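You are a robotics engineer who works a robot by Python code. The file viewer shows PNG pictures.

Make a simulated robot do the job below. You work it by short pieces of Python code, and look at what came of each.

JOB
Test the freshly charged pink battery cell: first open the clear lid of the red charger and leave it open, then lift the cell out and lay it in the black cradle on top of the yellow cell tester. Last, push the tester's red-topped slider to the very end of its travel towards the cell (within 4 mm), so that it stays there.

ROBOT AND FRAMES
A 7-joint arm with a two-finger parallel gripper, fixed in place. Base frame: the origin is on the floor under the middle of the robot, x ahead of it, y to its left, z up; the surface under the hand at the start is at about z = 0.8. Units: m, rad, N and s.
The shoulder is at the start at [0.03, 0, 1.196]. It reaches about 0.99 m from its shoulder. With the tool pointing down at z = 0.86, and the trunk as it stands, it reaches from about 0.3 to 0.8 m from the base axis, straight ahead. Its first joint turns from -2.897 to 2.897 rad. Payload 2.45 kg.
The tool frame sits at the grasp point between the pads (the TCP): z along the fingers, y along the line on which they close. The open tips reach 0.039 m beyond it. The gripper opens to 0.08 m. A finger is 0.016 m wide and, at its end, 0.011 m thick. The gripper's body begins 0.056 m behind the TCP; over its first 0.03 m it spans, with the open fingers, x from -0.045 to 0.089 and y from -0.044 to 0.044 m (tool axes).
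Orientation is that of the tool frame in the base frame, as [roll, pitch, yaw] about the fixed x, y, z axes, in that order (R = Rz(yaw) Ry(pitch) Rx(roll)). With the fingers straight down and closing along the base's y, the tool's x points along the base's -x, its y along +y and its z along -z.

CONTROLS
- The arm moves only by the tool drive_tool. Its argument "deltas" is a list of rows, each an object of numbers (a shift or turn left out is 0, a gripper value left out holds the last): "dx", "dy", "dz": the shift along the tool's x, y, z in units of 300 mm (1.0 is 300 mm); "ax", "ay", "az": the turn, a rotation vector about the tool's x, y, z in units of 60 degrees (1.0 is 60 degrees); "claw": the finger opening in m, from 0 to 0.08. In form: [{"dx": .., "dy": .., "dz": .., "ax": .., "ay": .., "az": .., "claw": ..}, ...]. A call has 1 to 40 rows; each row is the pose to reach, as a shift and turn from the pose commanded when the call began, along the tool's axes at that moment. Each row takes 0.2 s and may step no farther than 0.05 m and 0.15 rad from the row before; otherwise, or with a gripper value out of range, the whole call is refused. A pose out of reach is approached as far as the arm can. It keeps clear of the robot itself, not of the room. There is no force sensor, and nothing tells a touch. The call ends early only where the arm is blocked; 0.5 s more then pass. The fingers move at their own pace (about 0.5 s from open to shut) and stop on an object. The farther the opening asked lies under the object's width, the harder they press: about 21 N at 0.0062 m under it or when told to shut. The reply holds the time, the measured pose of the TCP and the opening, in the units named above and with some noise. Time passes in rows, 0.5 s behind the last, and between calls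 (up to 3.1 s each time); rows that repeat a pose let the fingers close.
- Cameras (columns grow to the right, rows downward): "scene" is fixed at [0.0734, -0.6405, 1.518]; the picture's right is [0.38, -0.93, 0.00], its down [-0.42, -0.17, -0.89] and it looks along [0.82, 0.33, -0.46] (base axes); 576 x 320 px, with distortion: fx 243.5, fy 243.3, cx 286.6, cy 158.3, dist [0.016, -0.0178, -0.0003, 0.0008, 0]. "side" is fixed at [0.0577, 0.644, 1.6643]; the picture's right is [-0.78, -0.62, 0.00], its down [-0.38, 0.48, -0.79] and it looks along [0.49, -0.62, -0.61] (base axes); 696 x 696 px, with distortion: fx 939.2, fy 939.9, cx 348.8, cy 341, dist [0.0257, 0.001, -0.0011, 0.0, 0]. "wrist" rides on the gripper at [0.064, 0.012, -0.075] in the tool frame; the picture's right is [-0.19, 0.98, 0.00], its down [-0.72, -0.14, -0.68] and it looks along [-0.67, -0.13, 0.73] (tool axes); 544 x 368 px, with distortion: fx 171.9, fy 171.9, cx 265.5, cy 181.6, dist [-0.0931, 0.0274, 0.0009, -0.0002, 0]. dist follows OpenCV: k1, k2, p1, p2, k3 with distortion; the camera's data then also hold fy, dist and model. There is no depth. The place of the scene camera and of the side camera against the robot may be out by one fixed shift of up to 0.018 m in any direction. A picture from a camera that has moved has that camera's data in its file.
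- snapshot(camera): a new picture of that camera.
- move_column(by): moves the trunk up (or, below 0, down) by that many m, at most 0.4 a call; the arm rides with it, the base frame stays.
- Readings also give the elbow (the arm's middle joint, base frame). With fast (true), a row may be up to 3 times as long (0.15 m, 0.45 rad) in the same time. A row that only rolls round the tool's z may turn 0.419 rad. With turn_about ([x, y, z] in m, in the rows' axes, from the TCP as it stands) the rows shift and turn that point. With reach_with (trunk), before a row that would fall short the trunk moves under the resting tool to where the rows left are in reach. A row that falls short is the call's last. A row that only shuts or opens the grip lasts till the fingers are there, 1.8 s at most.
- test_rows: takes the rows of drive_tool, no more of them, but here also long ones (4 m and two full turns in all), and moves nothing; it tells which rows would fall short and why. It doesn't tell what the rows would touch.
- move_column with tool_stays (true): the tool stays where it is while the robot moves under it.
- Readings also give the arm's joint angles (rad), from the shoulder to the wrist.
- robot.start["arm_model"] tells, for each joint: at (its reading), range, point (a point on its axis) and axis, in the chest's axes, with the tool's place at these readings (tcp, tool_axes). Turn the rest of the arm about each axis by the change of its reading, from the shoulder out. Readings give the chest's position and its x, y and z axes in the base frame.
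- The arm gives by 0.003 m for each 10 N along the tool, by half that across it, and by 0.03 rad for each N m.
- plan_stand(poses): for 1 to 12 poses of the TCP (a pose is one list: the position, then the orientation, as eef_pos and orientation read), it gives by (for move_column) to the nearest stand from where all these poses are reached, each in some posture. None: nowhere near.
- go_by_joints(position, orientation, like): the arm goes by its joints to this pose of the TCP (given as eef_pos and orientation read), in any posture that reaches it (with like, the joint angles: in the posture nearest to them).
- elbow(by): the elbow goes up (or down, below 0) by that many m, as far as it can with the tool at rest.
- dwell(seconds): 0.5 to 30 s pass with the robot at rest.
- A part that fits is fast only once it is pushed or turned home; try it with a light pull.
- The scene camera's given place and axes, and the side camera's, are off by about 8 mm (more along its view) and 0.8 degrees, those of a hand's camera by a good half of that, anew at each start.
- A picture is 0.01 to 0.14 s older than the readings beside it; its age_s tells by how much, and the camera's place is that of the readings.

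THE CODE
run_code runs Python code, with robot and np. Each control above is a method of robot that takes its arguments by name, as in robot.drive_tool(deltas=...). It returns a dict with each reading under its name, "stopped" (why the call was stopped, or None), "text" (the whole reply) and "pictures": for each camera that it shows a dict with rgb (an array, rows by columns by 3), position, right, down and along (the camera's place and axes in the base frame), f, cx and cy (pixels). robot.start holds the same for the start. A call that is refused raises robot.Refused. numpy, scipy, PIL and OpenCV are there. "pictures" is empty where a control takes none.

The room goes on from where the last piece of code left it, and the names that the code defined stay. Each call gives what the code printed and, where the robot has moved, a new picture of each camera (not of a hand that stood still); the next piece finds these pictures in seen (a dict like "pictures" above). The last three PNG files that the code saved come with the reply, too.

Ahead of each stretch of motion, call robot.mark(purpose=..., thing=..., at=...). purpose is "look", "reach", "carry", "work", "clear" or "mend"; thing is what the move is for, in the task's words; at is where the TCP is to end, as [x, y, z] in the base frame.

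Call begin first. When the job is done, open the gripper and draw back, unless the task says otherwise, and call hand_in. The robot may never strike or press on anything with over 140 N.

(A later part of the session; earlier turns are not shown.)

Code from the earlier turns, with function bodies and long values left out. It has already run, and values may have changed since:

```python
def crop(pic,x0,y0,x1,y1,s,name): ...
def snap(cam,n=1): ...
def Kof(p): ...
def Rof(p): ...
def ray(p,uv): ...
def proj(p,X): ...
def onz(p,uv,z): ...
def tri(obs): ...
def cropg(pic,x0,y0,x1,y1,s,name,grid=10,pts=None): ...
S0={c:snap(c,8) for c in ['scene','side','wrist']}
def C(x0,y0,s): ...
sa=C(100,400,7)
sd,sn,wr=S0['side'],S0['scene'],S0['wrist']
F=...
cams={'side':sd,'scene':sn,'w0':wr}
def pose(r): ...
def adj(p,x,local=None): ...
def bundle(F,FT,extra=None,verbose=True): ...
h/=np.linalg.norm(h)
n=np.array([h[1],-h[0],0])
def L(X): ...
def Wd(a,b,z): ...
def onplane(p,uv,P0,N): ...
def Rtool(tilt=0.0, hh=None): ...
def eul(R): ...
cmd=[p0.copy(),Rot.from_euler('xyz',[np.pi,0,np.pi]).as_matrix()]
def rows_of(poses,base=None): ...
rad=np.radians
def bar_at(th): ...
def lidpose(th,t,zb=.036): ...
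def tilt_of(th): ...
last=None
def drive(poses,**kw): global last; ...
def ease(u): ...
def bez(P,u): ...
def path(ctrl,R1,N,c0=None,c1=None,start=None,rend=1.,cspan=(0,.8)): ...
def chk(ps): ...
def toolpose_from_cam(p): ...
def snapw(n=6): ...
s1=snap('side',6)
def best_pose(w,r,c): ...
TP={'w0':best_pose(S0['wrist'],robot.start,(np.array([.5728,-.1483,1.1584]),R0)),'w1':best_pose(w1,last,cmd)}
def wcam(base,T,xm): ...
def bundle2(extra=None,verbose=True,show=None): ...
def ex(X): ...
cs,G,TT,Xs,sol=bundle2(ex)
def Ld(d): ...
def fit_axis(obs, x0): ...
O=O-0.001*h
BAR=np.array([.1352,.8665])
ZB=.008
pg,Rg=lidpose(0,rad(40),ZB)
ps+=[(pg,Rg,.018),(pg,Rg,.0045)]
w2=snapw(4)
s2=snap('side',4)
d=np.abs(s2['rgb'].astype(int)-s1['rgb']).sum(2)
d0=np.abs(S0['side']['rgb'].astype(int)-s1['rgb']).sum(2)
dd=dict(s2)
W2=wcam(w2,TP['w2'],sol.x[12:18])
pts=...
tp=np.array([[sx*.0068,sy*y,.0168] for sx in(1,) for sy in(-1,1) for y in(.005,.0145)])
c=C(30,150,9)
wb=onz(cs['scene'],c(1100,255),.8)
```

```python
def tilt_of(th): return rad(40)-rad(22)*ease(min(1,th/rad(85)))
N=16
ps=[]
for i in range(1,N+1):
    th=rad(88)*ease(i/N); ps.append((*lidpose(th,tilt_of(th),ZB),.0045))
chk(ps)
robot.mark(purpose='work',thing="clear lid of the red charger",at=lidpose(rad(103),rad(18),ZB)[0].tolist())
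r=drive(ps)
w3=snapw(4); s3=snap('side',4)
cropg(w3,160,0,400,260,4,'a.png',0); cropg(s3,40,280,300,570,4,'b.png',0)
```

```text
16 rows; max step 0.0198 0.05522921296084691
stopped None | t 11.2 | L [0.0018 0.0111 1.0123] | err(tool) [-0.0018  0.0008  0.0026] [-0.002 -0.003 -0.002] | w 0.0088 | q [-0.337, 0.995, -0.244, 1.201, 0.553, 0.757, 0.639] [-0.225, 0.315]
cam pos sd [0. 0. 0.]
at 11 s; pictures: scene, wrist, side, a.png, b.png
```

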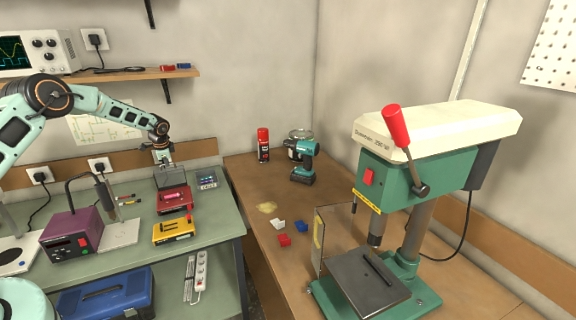

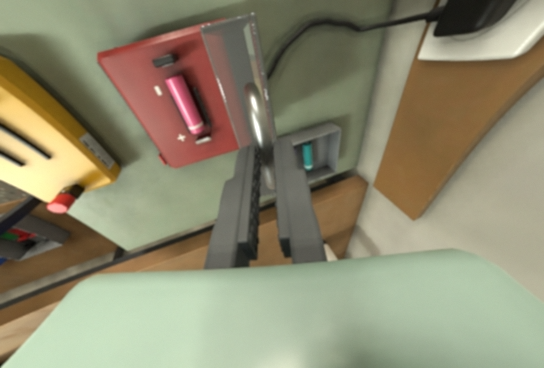

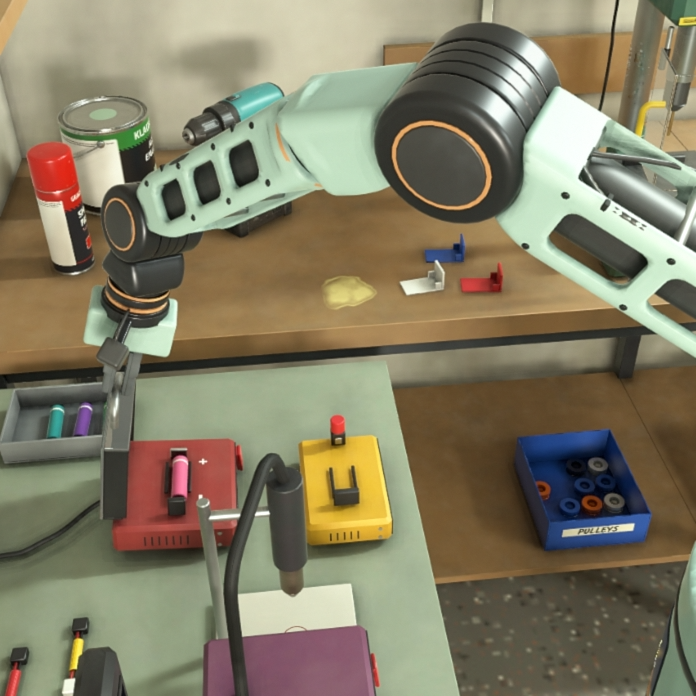

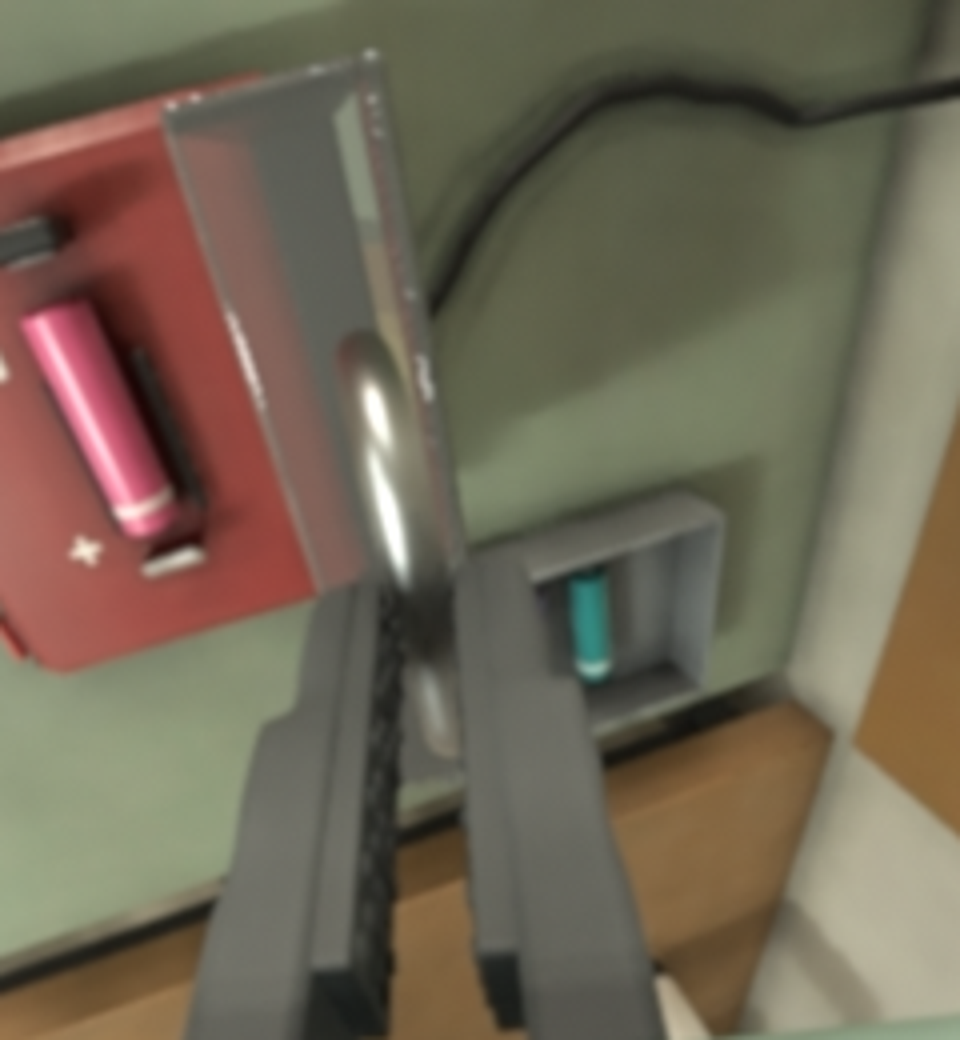

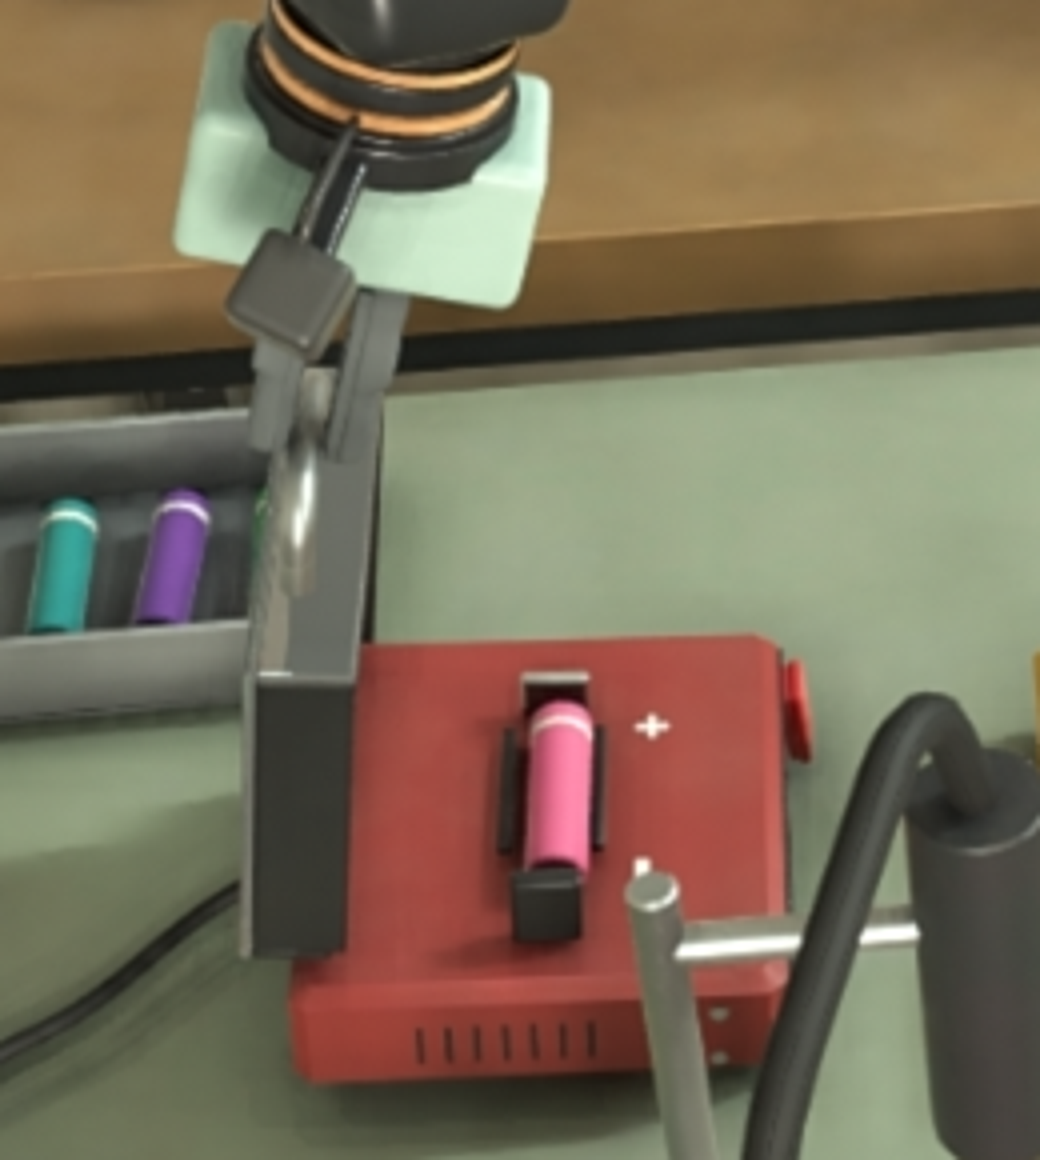

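```python
cams['w3']=w3; TP['w3']=best_pose(w3,last,cmd); print(L(TP['w3'][0]),L(cmd[0]))
W3=wcam(w3,TP['w3'],sol.x[12:18]); S=cs['side']
a3=C(160,0,4); b3=C(40,280,4)
for nm,us,uw in [('front top',b3(245,677),a3(376,50)),('skirt bottom',b3(356,680),a3(164,108)),('plus',b3(652,725),a3(86,550)),('+contact',b3(555,678),a3(174,562))]:
    X,e=tri([(S,us),(W3,uw)]); print(nm,L(X).round(4),e,L(onplane(S,us,Wd(-.0635,0,0),h)).round(4))
for nm,us in [('back top',b3(240,955)),('back bottom',b3(346,951))]: print(nm,L(onplane(S,us,Wd(-.0635,0,0),h)).round(4))
for nm,us in [('0 back top',sa(153,778)),('0 back bottom',sa(200,888)),('0 front top',sa(840,712))]: print(nm,L(onplane(S,us,Wd(-.0635,0,0),h)).round(4))
cropg(s3,90,430,250,570,7,'a.png',0); cropg(s3,85,350,165,460,10,'b.png',0); cropg(snap('scene',6),140,140,210,220,12,'c.png',0)
```

```text
[0.00148837 0.01093007 1.01327178] [3.58592106e-17 1.26871975e-02 1.01453414e+00]
front top [-0.0637 -0.0085  0.971 ] [array([-0.3, -0.1]), array([-0.6,  0.1])] [-0.0635 -0.0083  0.9707]
skirt bottom [-0.0632  0.019   0.9659] [array([-0.8,  0.1]), array([-1.4,  0.7])] [-0.0635  0.0199  0.9662]
plus [0.0318 0.084  0.8469] [array([-0.3,  0.2]), array([-0.2,  0.2])] [-0.0635  0.0952  0.9404]
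+contact [0.0386 0.0564 0.8637] [array([-0.2,  0.1]), array([-0.1,  0.2])] [-0.0635  0.0715  0.9608]
back top [-0.0635 -0.0274  0.8649]
back bottom [-0.0635  0.0015  0.8625]
0 back top [-0.0635 -0.0018  0.8739]
0 back bottom [-0.0635  0.0016  0.8473]
0 front top [-0.0635  0.1074  0.8748]
at 11 s; pictures: a.png, b.png, c.png
```

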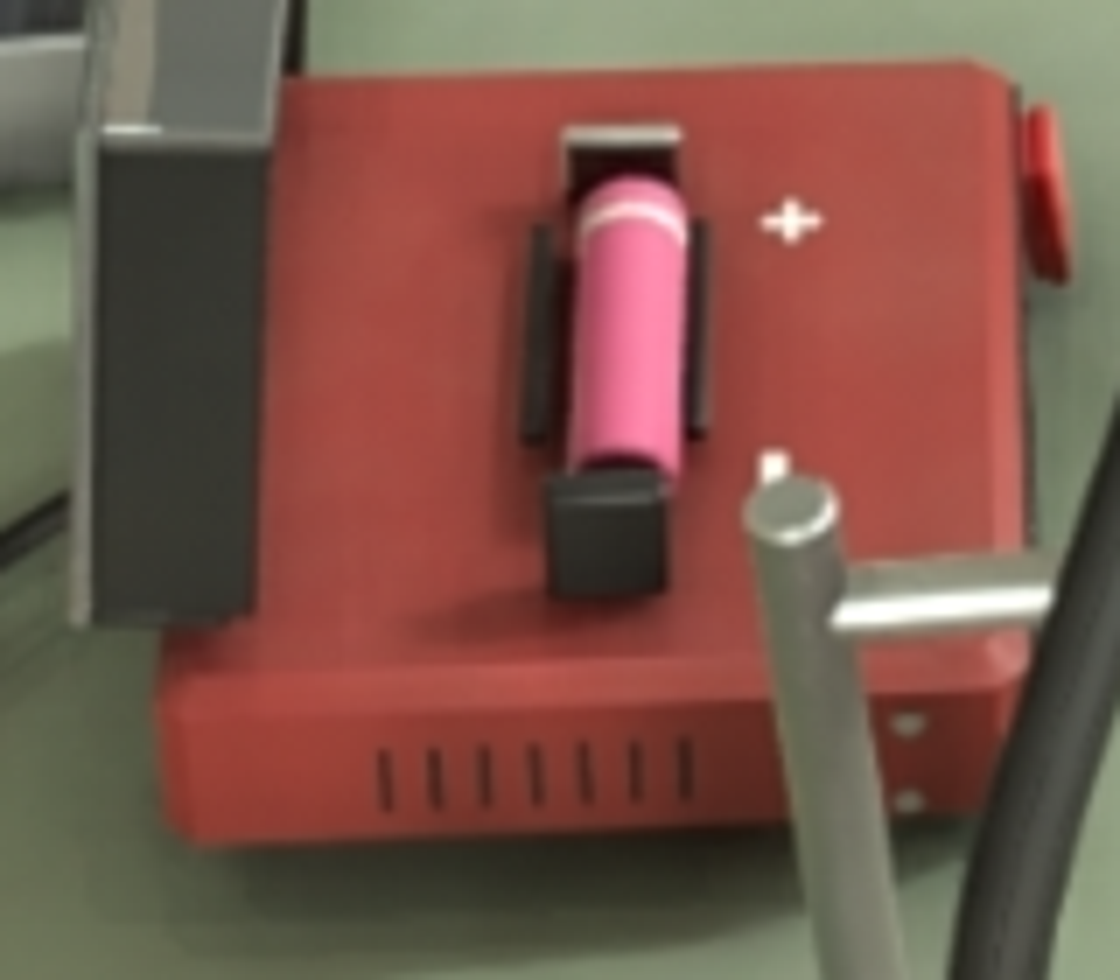

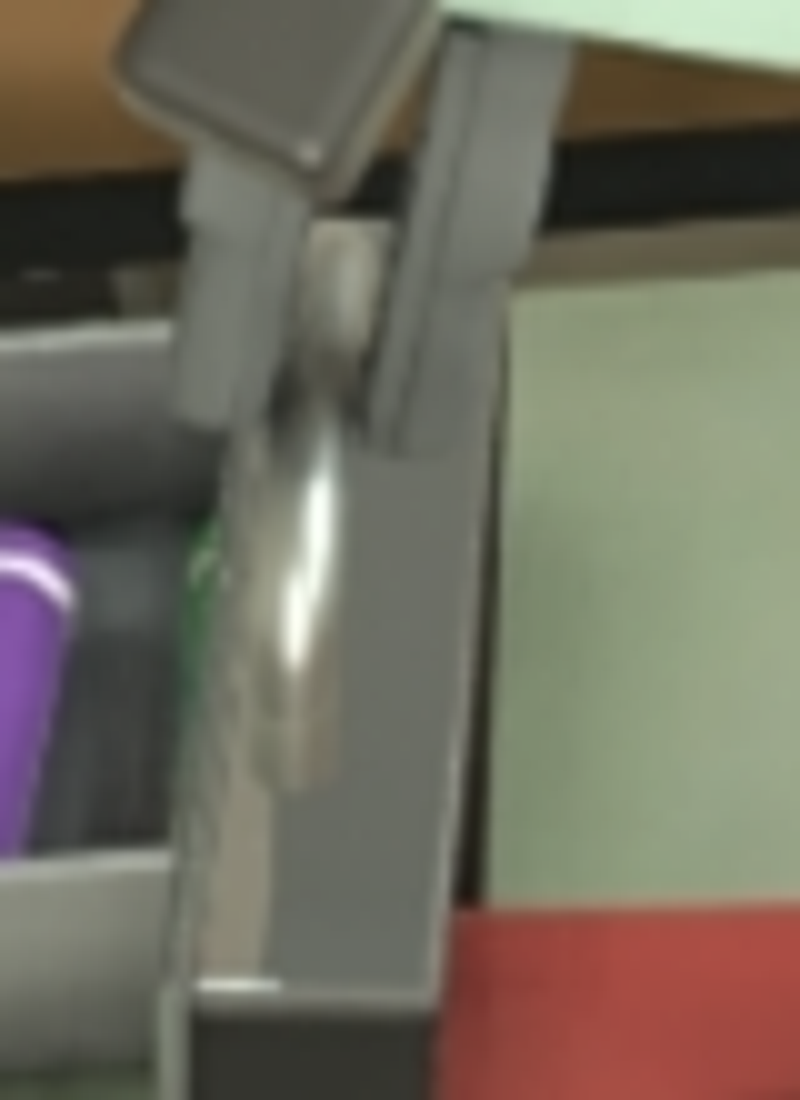

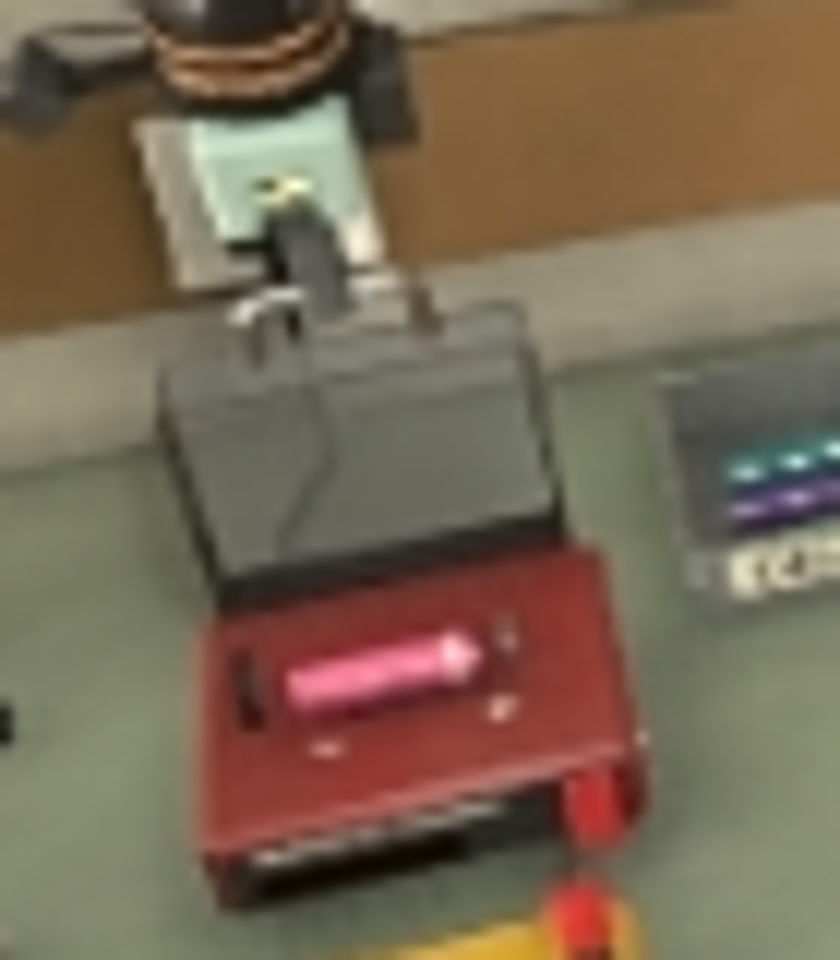

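```python
HN=np.array([-.005,.846])
t=rad(18)
ps=[]
pA,RA=lidpose(rad(84),t,.0145); print(L(cmd[0]),L(pA))
ps+=path([pA],RA,4,None,.0045)
robot.mark(purpose='mend',thing="red charger, set flat again",at=pA.tolist())
chk(ps); r=drive(ps)
s4_=snap('side',4); w4=snapw(3)
cropg(s4_,80,340,250,570,5,'a.png',0); cropg(w4,160,0,400,260,4,'b.png',0)
print(L(onplane(S,C(80,340,5)(0,0),Wd(-.0635,0,0),h)))
```

```text
[3.58592106e-17 1.26871975e-02 1.01453414e+00] [ 1.73902561e-17 -6.25206189e-03  1.00136512e+00]
4 rows; max step 0.0079 5.850069660970599e-17
stopped None | t 12.5 | L [-4.0000e-04 -6.9000e-03  1.0019e+00] | err(tool) [ 0.0004  0.0008 -0.0003] [-0.004 -0.002 -0.002] | w 0.0088 | q [-0.346, 1.049, -0.25, 1.119, 0.55, 0.78, 0.67] [-0.225, 0.315]
cam pos sd [0. 0. 0.]
[-0.0635     -0.00393712  1.11587279]
at 12 s; pictures: scene, wrist, side, a.png, b.png
```

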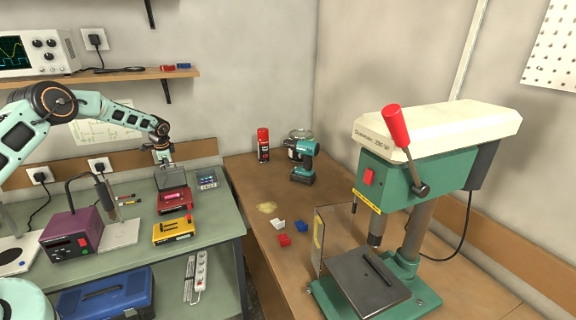

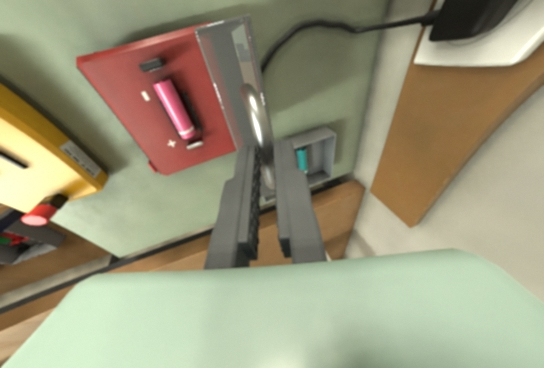

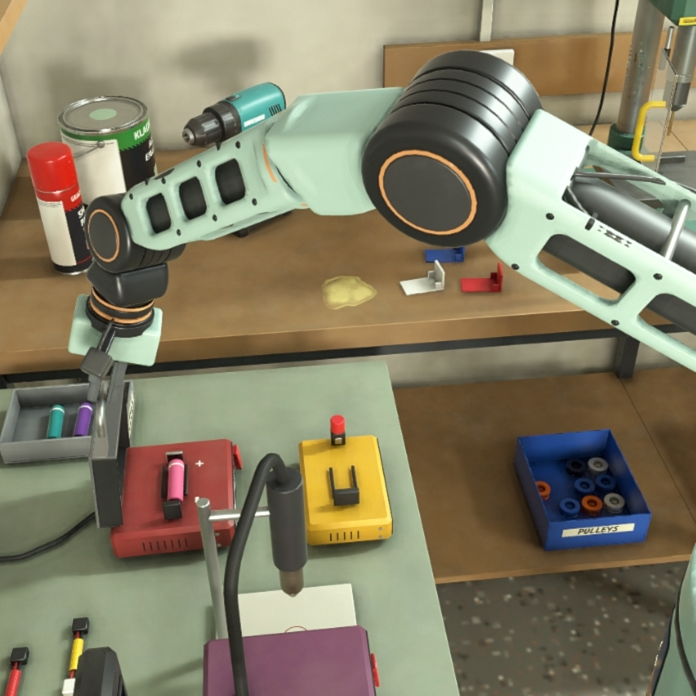

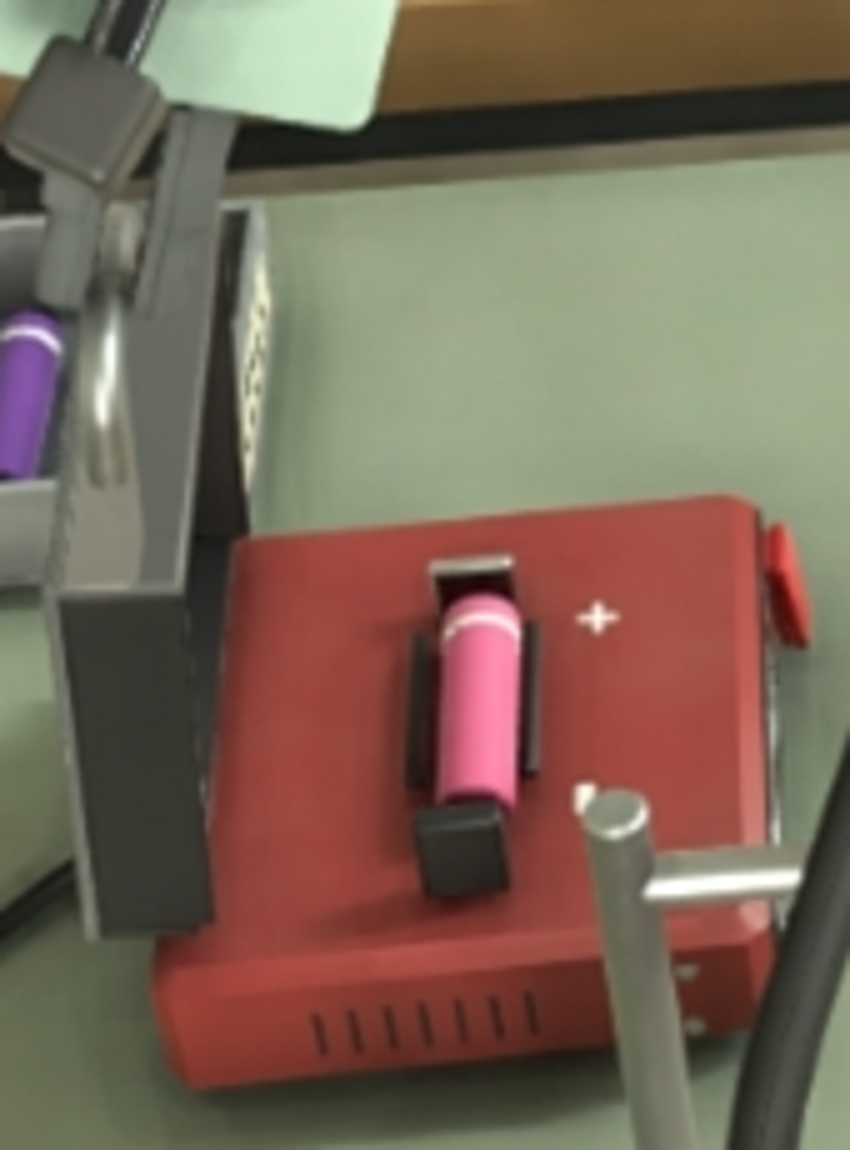

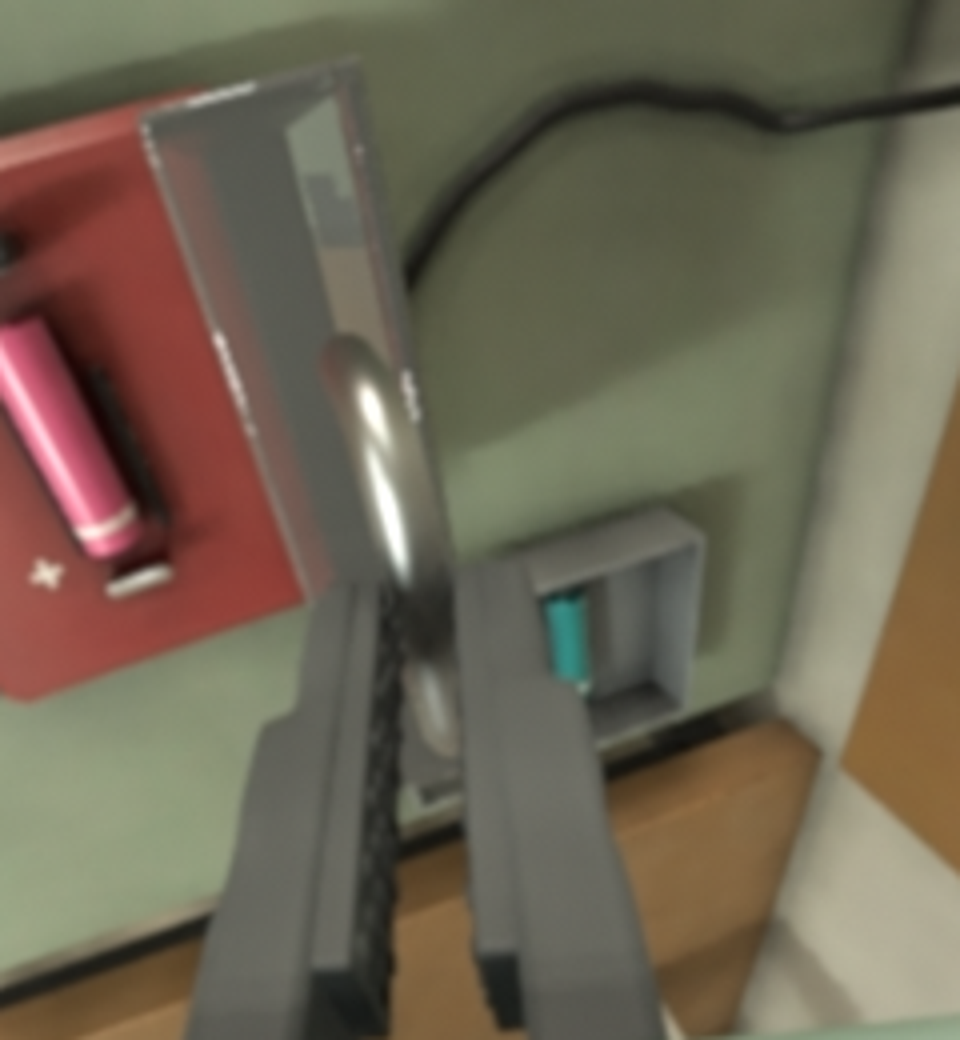

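```python
a4=C(80,340,5)
ft=L(onplane(S,a4(48,592),Wd(-.0635,0,0),h)); bt=L(onplane(S,a4(85,938),Wd(-.0635,0,0),h)); print(ft,bt,np.degrees(np.arctan2(ft[2]-bt[2],ft[1]-bt[1])))
HN=np.array([-.006,.8455])
ps=[(*lidpose(rad(84),t,.0135),.015)]
for th,zb in [(84.5,.011),(86,.009),(89,.008),(92.5,.008),(95.5,.008),(97.5,.008),(98,.008)]:
    ps.append((*lidpose(rad(th),t,zb),.015))
robot.mark(purpose='work',thing="clear lid of the red charger",at=ps[-1][0].tolist())
chk(ps); r=drive(ps)
s5=snap('side',4); w5=snapw(3)
cropg(s5,40,340,250,570,5,'a.png',0); cropg(w5,160,0,400,260,4,'b.png',0)
```

```text
[-0.0635     -0.02242189  0.95891663] [-0.0635     -0.03306699  0.8508457 ] 84.37445373751406
8 rows; max step 0.0087 5.850069660970599e-17
stopped None | t 14.4 | L [ 0.0012 -0.0419  0.9889] | err(tool) [-0.0012 -0.0023  0.0004] [ 0.001 -0.003 -0.004] | w 0.0151 | q [-0.358, 1.166, -0.267, 0.911, 0.532, 0.859, 0.752] [-0.225, 0.315]
cam pos sd [0. 0. 0.]
at 14 s; pictures: scene, wrist, side, a.png, b.png
```

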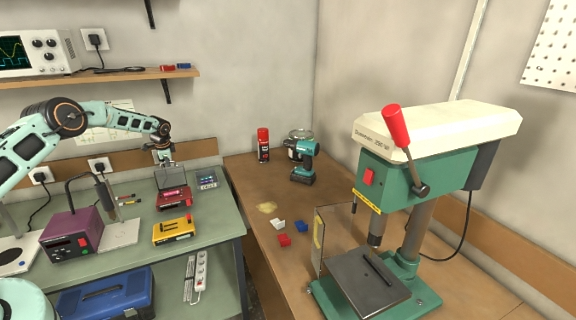

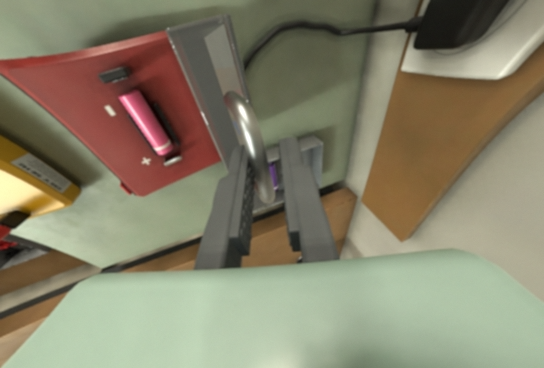

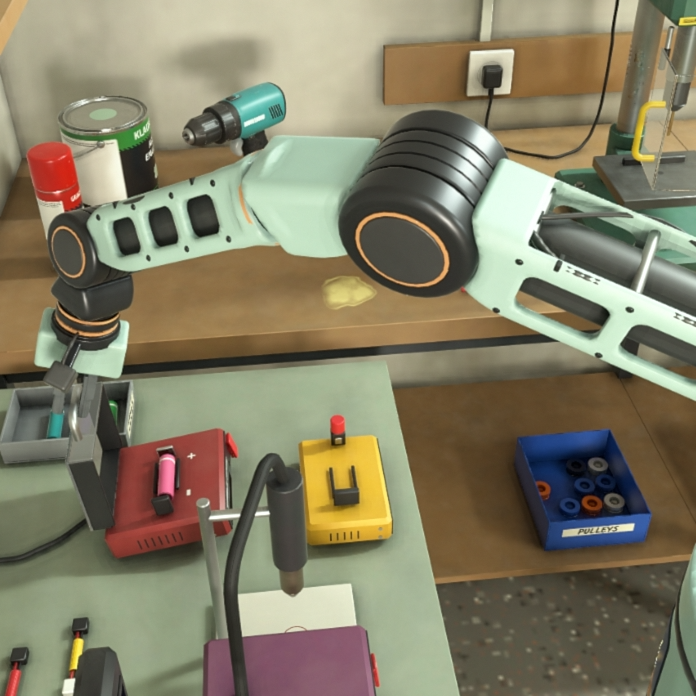

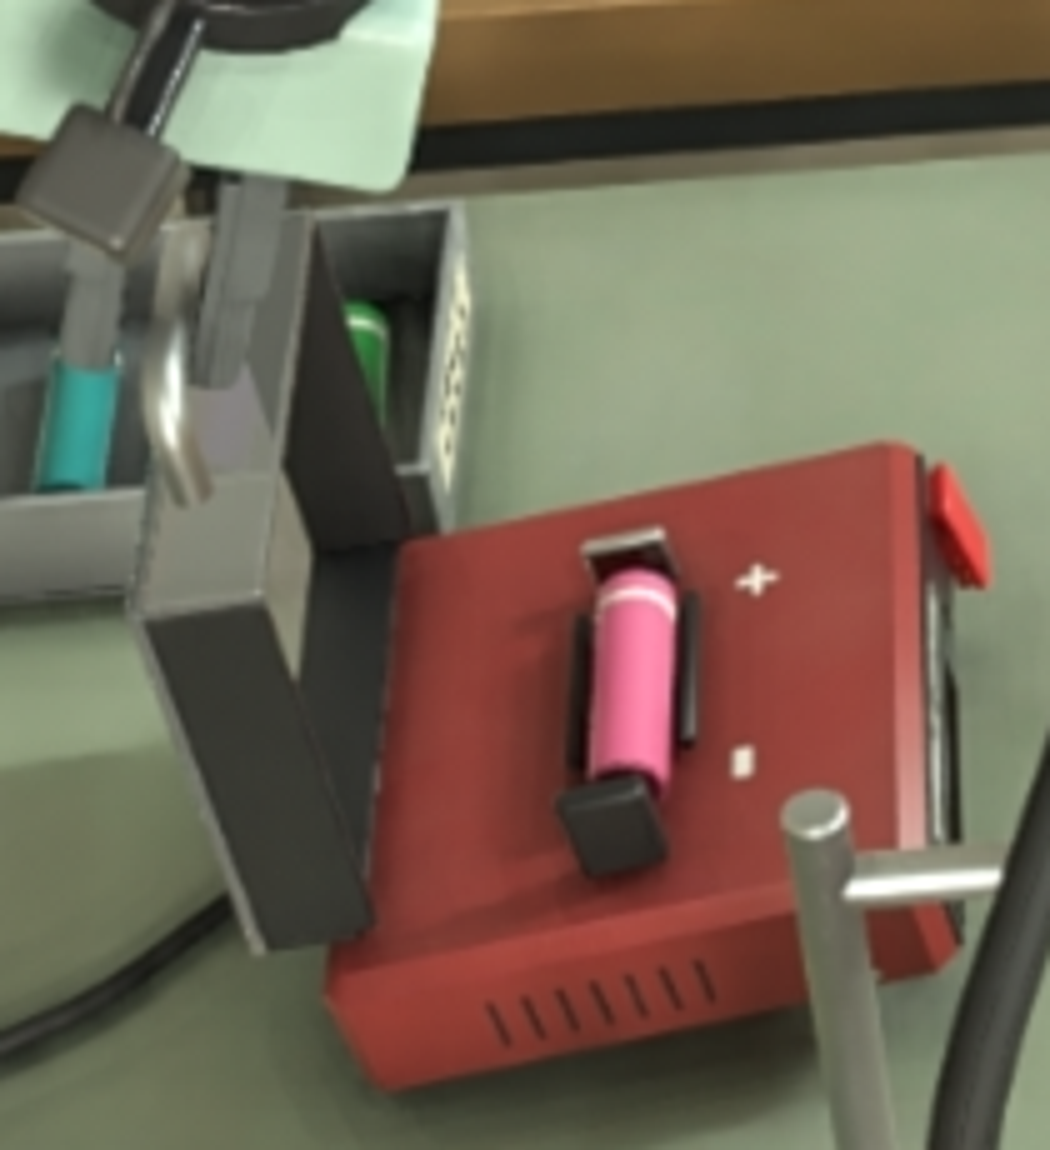

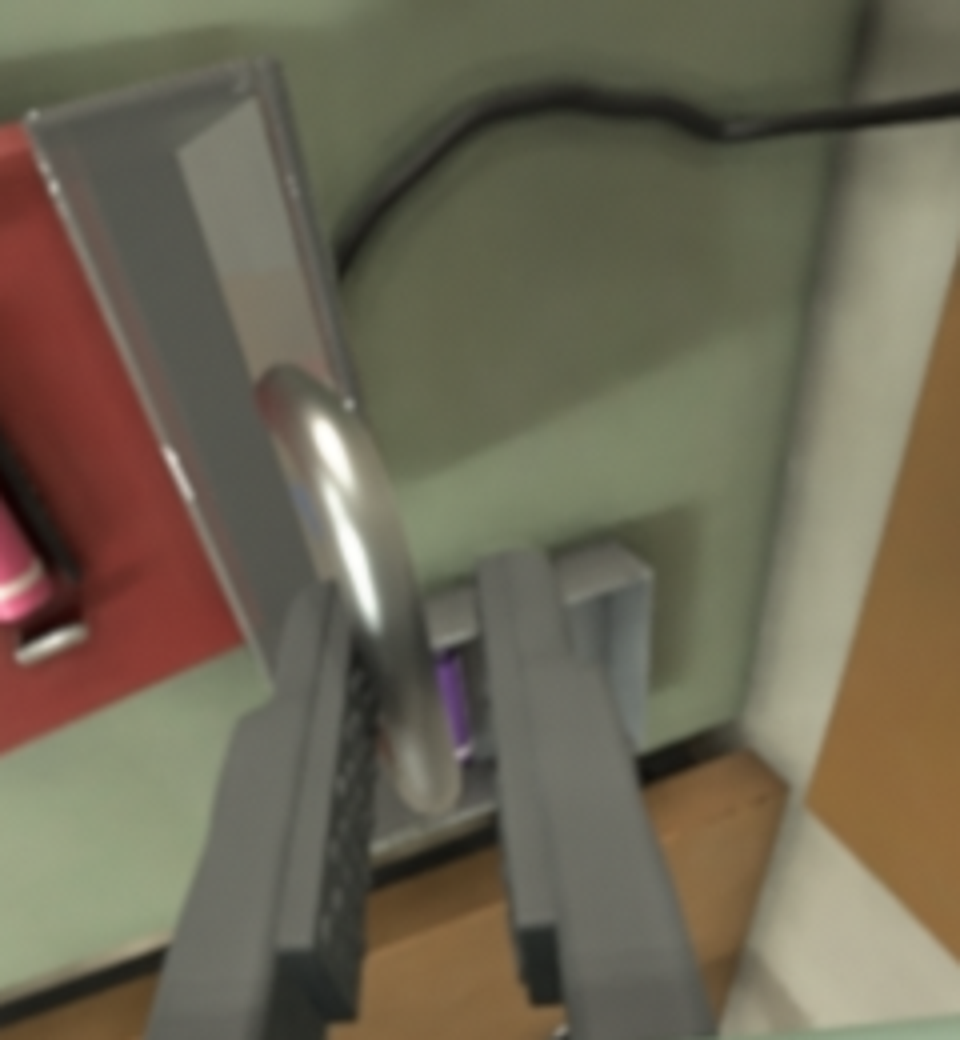

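```python
a5=C(40,340,5)
ft=L(onplane(S,a5(128,606),Wd(-.0635,0,0),h)); bt=L(onplane(S,a5(252,953),Wd(-.0635,0,0),h)); print(ft,bt,np.degrees(np.arctan2(ft[2]-bt[2],ft[1]-bt[1])))
for nm,f in [('now',[a5(489,1003),a5(698,962),a5(385,1092)]),('flat',[a4(314,1013),a4(528,993),a4(193,1089)]),('start',[sa(315,990),sa(612,966),sa(142,1096)])]:
    q=[L(onplane(S,u,Wd(-.08,0,0),h)) for u in f]; print(nm,np.round(q,4).tolist(),np.degrees(np.arctan2(q[1][2]-q[0][2],q[1][1]-q[0][1])))
```

```text
[-0.0635     -0.04756008  0.95782175] [-0.0635     -0.04107109  0.84690302] 93.3481120088421
now [[-0.08, 0.0122, 0.8415], [-0.08, 0.0597, 0.8486], [-0.08, -0.0151, 0.8147]] 8.570559480820515
flat [[-0.08, 0.0171, 0.8373], [-0.08, 0.0651, 0.8373], [-0.08, -0.0132, 0.8155]] -0.0127239116238064
start [[-0.08, 0.0198, 0.8389], [-0.08, 0.0672, 0.838], [-0.08, -0.011, 0.8173]] -1.0931093701981514
at 14 s; pictures: none, as the robot has not moved
```

```python
HN=np.array([-.008,.8455])
ps=[]
for i in range(1,8):
    e=ease(i/7); th=rad(97.2+(84.5-97.2)*e); ps.append((*lidpose(th,t,.008+.003*e),.015 if i<7 else .024))
robot.mark(purpose='mend',thing="red charger, set flat again",at=ps[-1][0].tolist())
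chk(ps); r=drive(ps)
s6=snap('side',6); w6=snapw(5)
cropg(s6,40,340,250,570,5,'a.png',0); cropg(w6,60,0,360,260,4,'b.png',0)
```

```text
7 rows; max step 0.0071 0.0
stopped None | t 16.3 | L [ 8.00e-04 -1.27e-02  9.99e-01] | err(tool) [-0.0008  0.0004  0.0017] [-0.001 -0.001 -0.005] | w 0.0243 | q [-0.344, 1.07, -0.248, 1.082, 0.541, 0.794, 0.684] [-0.225, 0.315]
cam pos sd [0. 0. 0.]
at 16 s; pictures: scene, wrist, side, a.png, b.png
```

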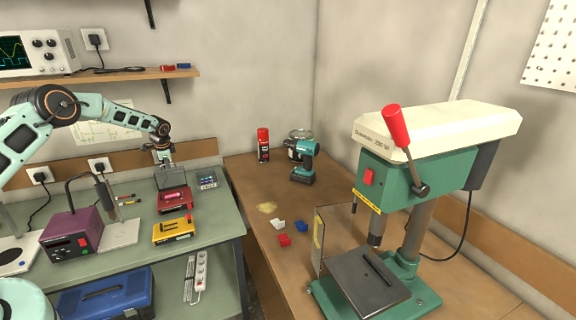

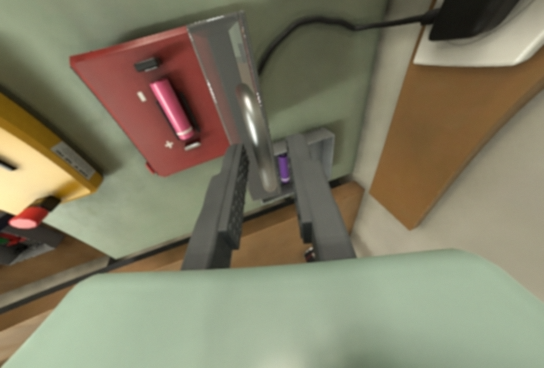

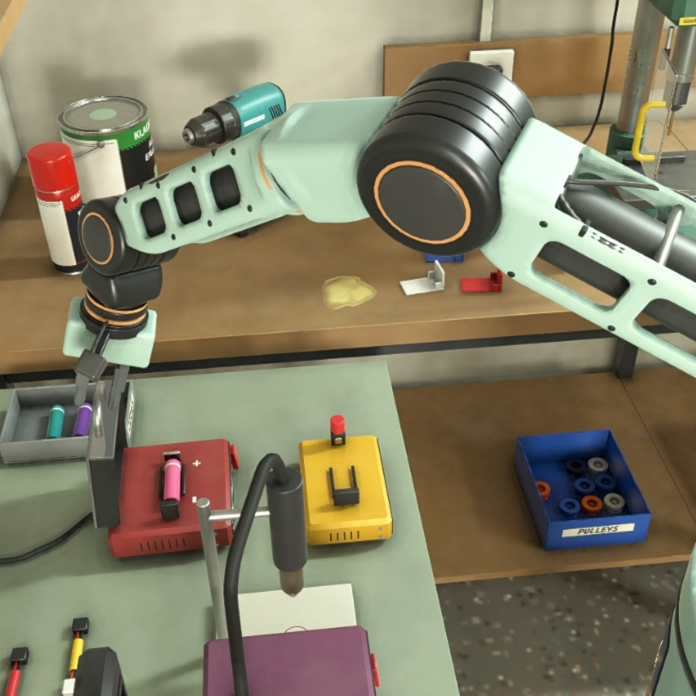

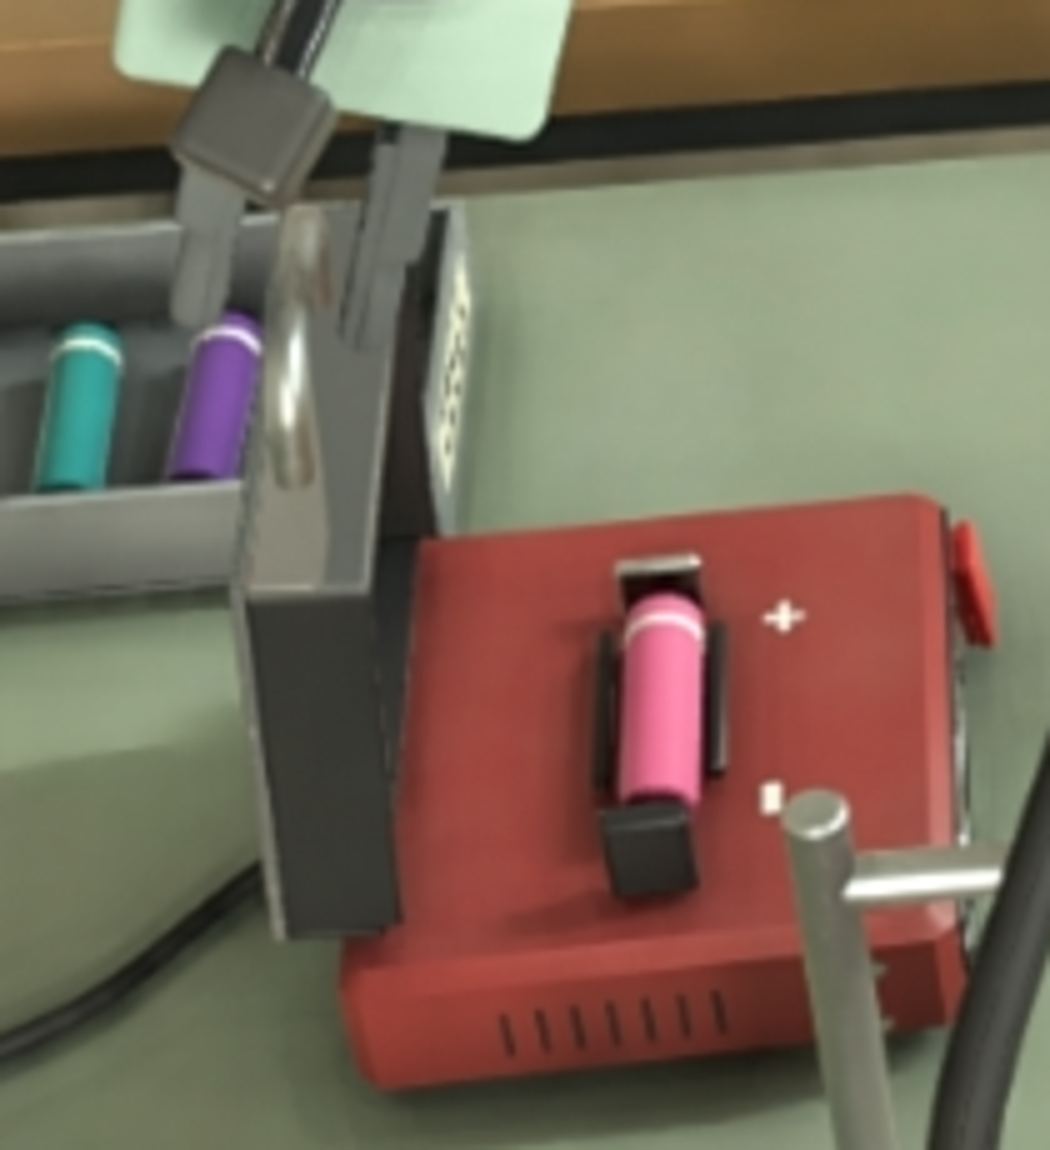

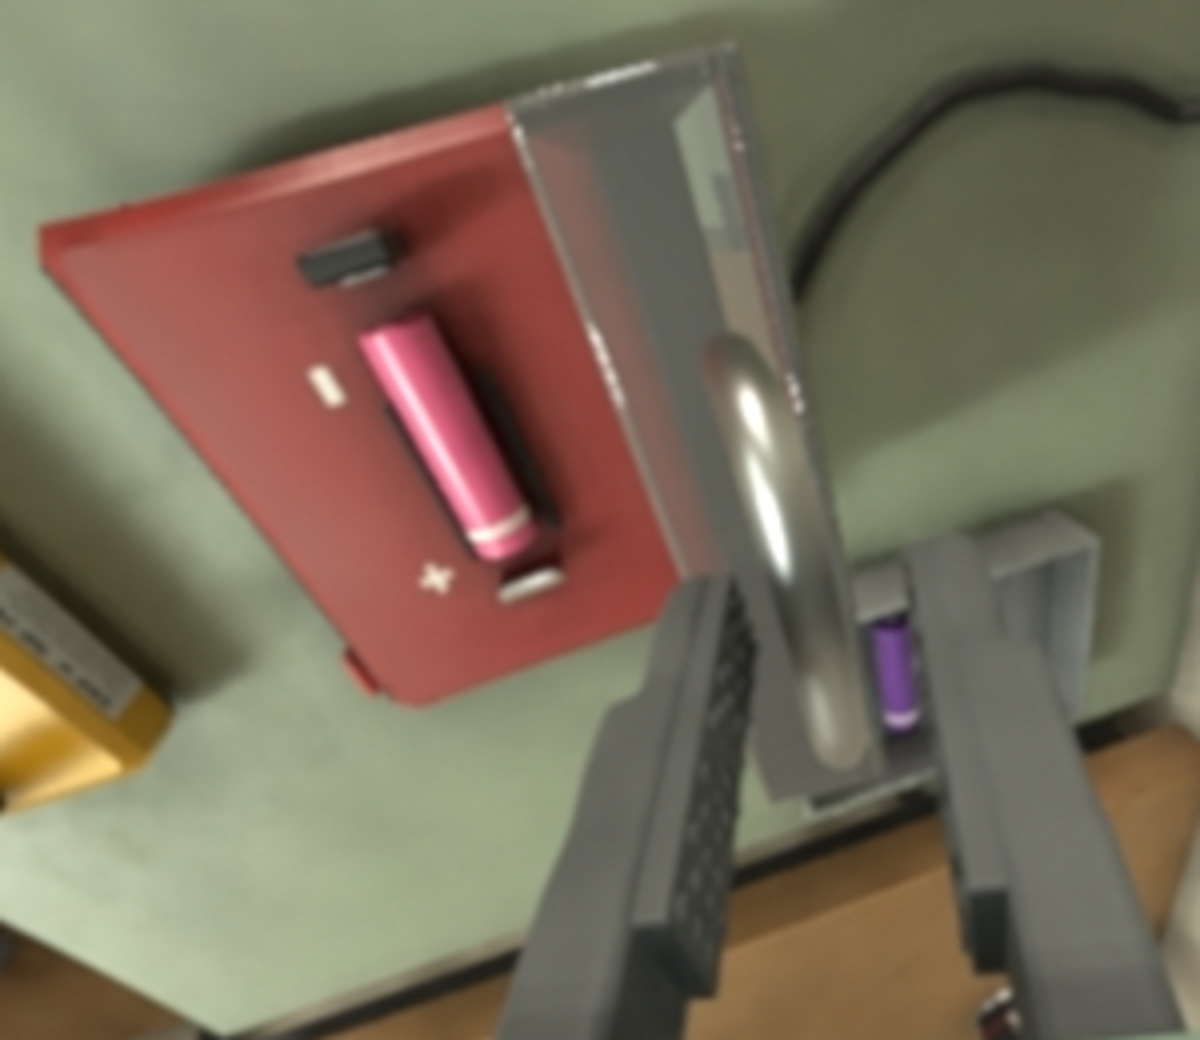

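```python
cams['w6']=w6; TP['w6']=best_pose(w6,last,cmd)
for k in ('w2','w3'): TP.pop(k,None)
b6=C(60,0,4)
F['plus']=dict(side=a5(784,616),w6=b6(436,578)); F['minus']=dict(side=a5(770,798),w6=b6(326,386))
F['pc']=dict(side=a5(658,566),w6=b6(531,584)); F['mb']=dict(side=a5(645,815),w6=b6(343,258))
F['lft']=dict(side=a5(232,588),w6=b6(735,44)); F['lsb']=dict(side=a5(370,590),w6=b6(505,107))
F['yconn']; F['bench']['w6']=b6(222,1035)
cropg(s6,145,440,205,525,12,'a.png',0); cropg(w6,125,45,215,165,9,'b.png',0); cropg(s6,65,345,140,425,12,'c.png',0)
ex0=ex
def ex2(X): return ex0(X)+[(X['plus'][2]-X['minus'][2])/.0004]
cs,G,TT,Xs,sol=bundle2(ex2,show=['plus','minus','pc','mb','lft','lsb','bench','knob','railA','railB','railA0','railB0','blk'])
```

```text
cost 40.17307668639779
[[ 0.0051  0.0018  0.0002  0.0081 -0.0072  0.0051]
 [-0.011  -0.0087  0.0016 -0.0031  0.0027 -0.01  ]
 [-0.0075 -0.0019  0.0057 -0.0003 -0.0003 -0.0093]] [-0.0066 -0.0116  0.0032  0.0068  0.0096] {'18': array([0.00960255, 0.01983034]), 'open': array([0.04085229, 0.03845346])}
plus [0.0301 0.0759 0.8456] {'side': (-0.0, 0.0), 'w6': (-0.0, 0.0)}
minus [-0.0298  0.0739  0.8456] {'side': (0.1, -0.1), 'w6': (0.2, -0.3)}
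pc [0.0363 0.0468 0.8601] {'side': (-0.1, 0.1), 'w6': (-0.1, 0.2)}
mb [-0.0547  0.0486  0.8697] {'side': (-0.1, 0.1), 'w6': (-0.2, 0.2)}
lft [-0.0651 -0.0259  0.9613] {'side': (0.1, 0.0), 'w6': (0.1, -0.0)}
lsb [-0.0647  0.002   0.9569] {'side': (-0.1, 0.0), 'w6': (-0.1, 0.0)}
bench [0.2566 0.3433 0.7986] {'side': (0.1, 0.3), 'scene': (0.1, -0.5), 'w0': (-0.2, 0.6), 'w6': (-0.2, 0.1)}
knob [0.0514 0.2526 0.8788] {'side': (0.3, -0.1), 'scene': (0.2, -0.4), 'w0': (0.3, 0.6), 'w1': (-0.1, -0.5)}
railA [0.0038 0.2385 0.8438] {'side': (-0.1, 0.2), 'scene': (0.0, -0.1), 'w0': (0.2, -0.3), 'w1': (0.1, 0.4)}
railB [0.0037 0.2656 0.8438] {'side': (0.0, 0.1), 'scene': (-0.3, 0.2), 'w0': (0.3, -0.2), 'w1': (0.3, 0.3)}
railA0 [-0.0438  0.2382  0.8438] {'w0': (0.2, 0.3), 'w1': (-0.1, 0.0), 'scene': (-0.0, 0.0)}
railB0 [-0.0437  0.2654  0.8439] {'w0': (-0.4, -0.1), 'w1': (0.1, -0.1), 'scene': (-0.1, -0.0)}
blk [-0.0515  0.2525  0.8597] {'side': (0.4, 0.2), 'scene': (-0.3, -0.5), 'w0': (0.1, 0.9), 'w1': (0.1, -0.0)}
[('side', 'w0', [-0.3, -0.3]), ('side', 'w0', [0.6, -0.2]), ('side', 'w0', [0.5, 0.6]), ('side', 'w0', [0.1, -0.0]), ('side', 'w0', [-0.5, 0.3]), ('side', 'w0', [-0.5, -0.4]), ('w0', 'w0', [1.0, 0.0]), ('w0', 'w0', [-0.1, -0.7]), ('w0', 'w0', [0.2, -0.0]), ('w0', 'w0', [0.3, 0.5]), ('scene', 'w0', [0.7, -0.0]), ('scene', 'w0', [-0.2, 0.3]), ('side', 'w1', [-0.4, -0.3]), ('side', 'w1', [-0.2, 0.9]), ('side', 'w1', [0.4, -0.0]), ('side', 'w1', [-0.1, -0.2]), ('side', 'w1', [-0.0, 0.4]), ('side', 'w1', [0.7, 0.0]), ('w1', 'w1', [-0.0, 0.1]), ('w1', 'w1', [-0.2, 0.4]), ('w1', 'w1', [-0.6, -0.3])]
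w0 [0.1092 0.3727 1.159 ]
w1 [0.0014 0.1981 0.9385]
w6 [ 0.0011 -0.0122  0.9995]
at 16 s; pictures: a.png, b.png, c.png
```

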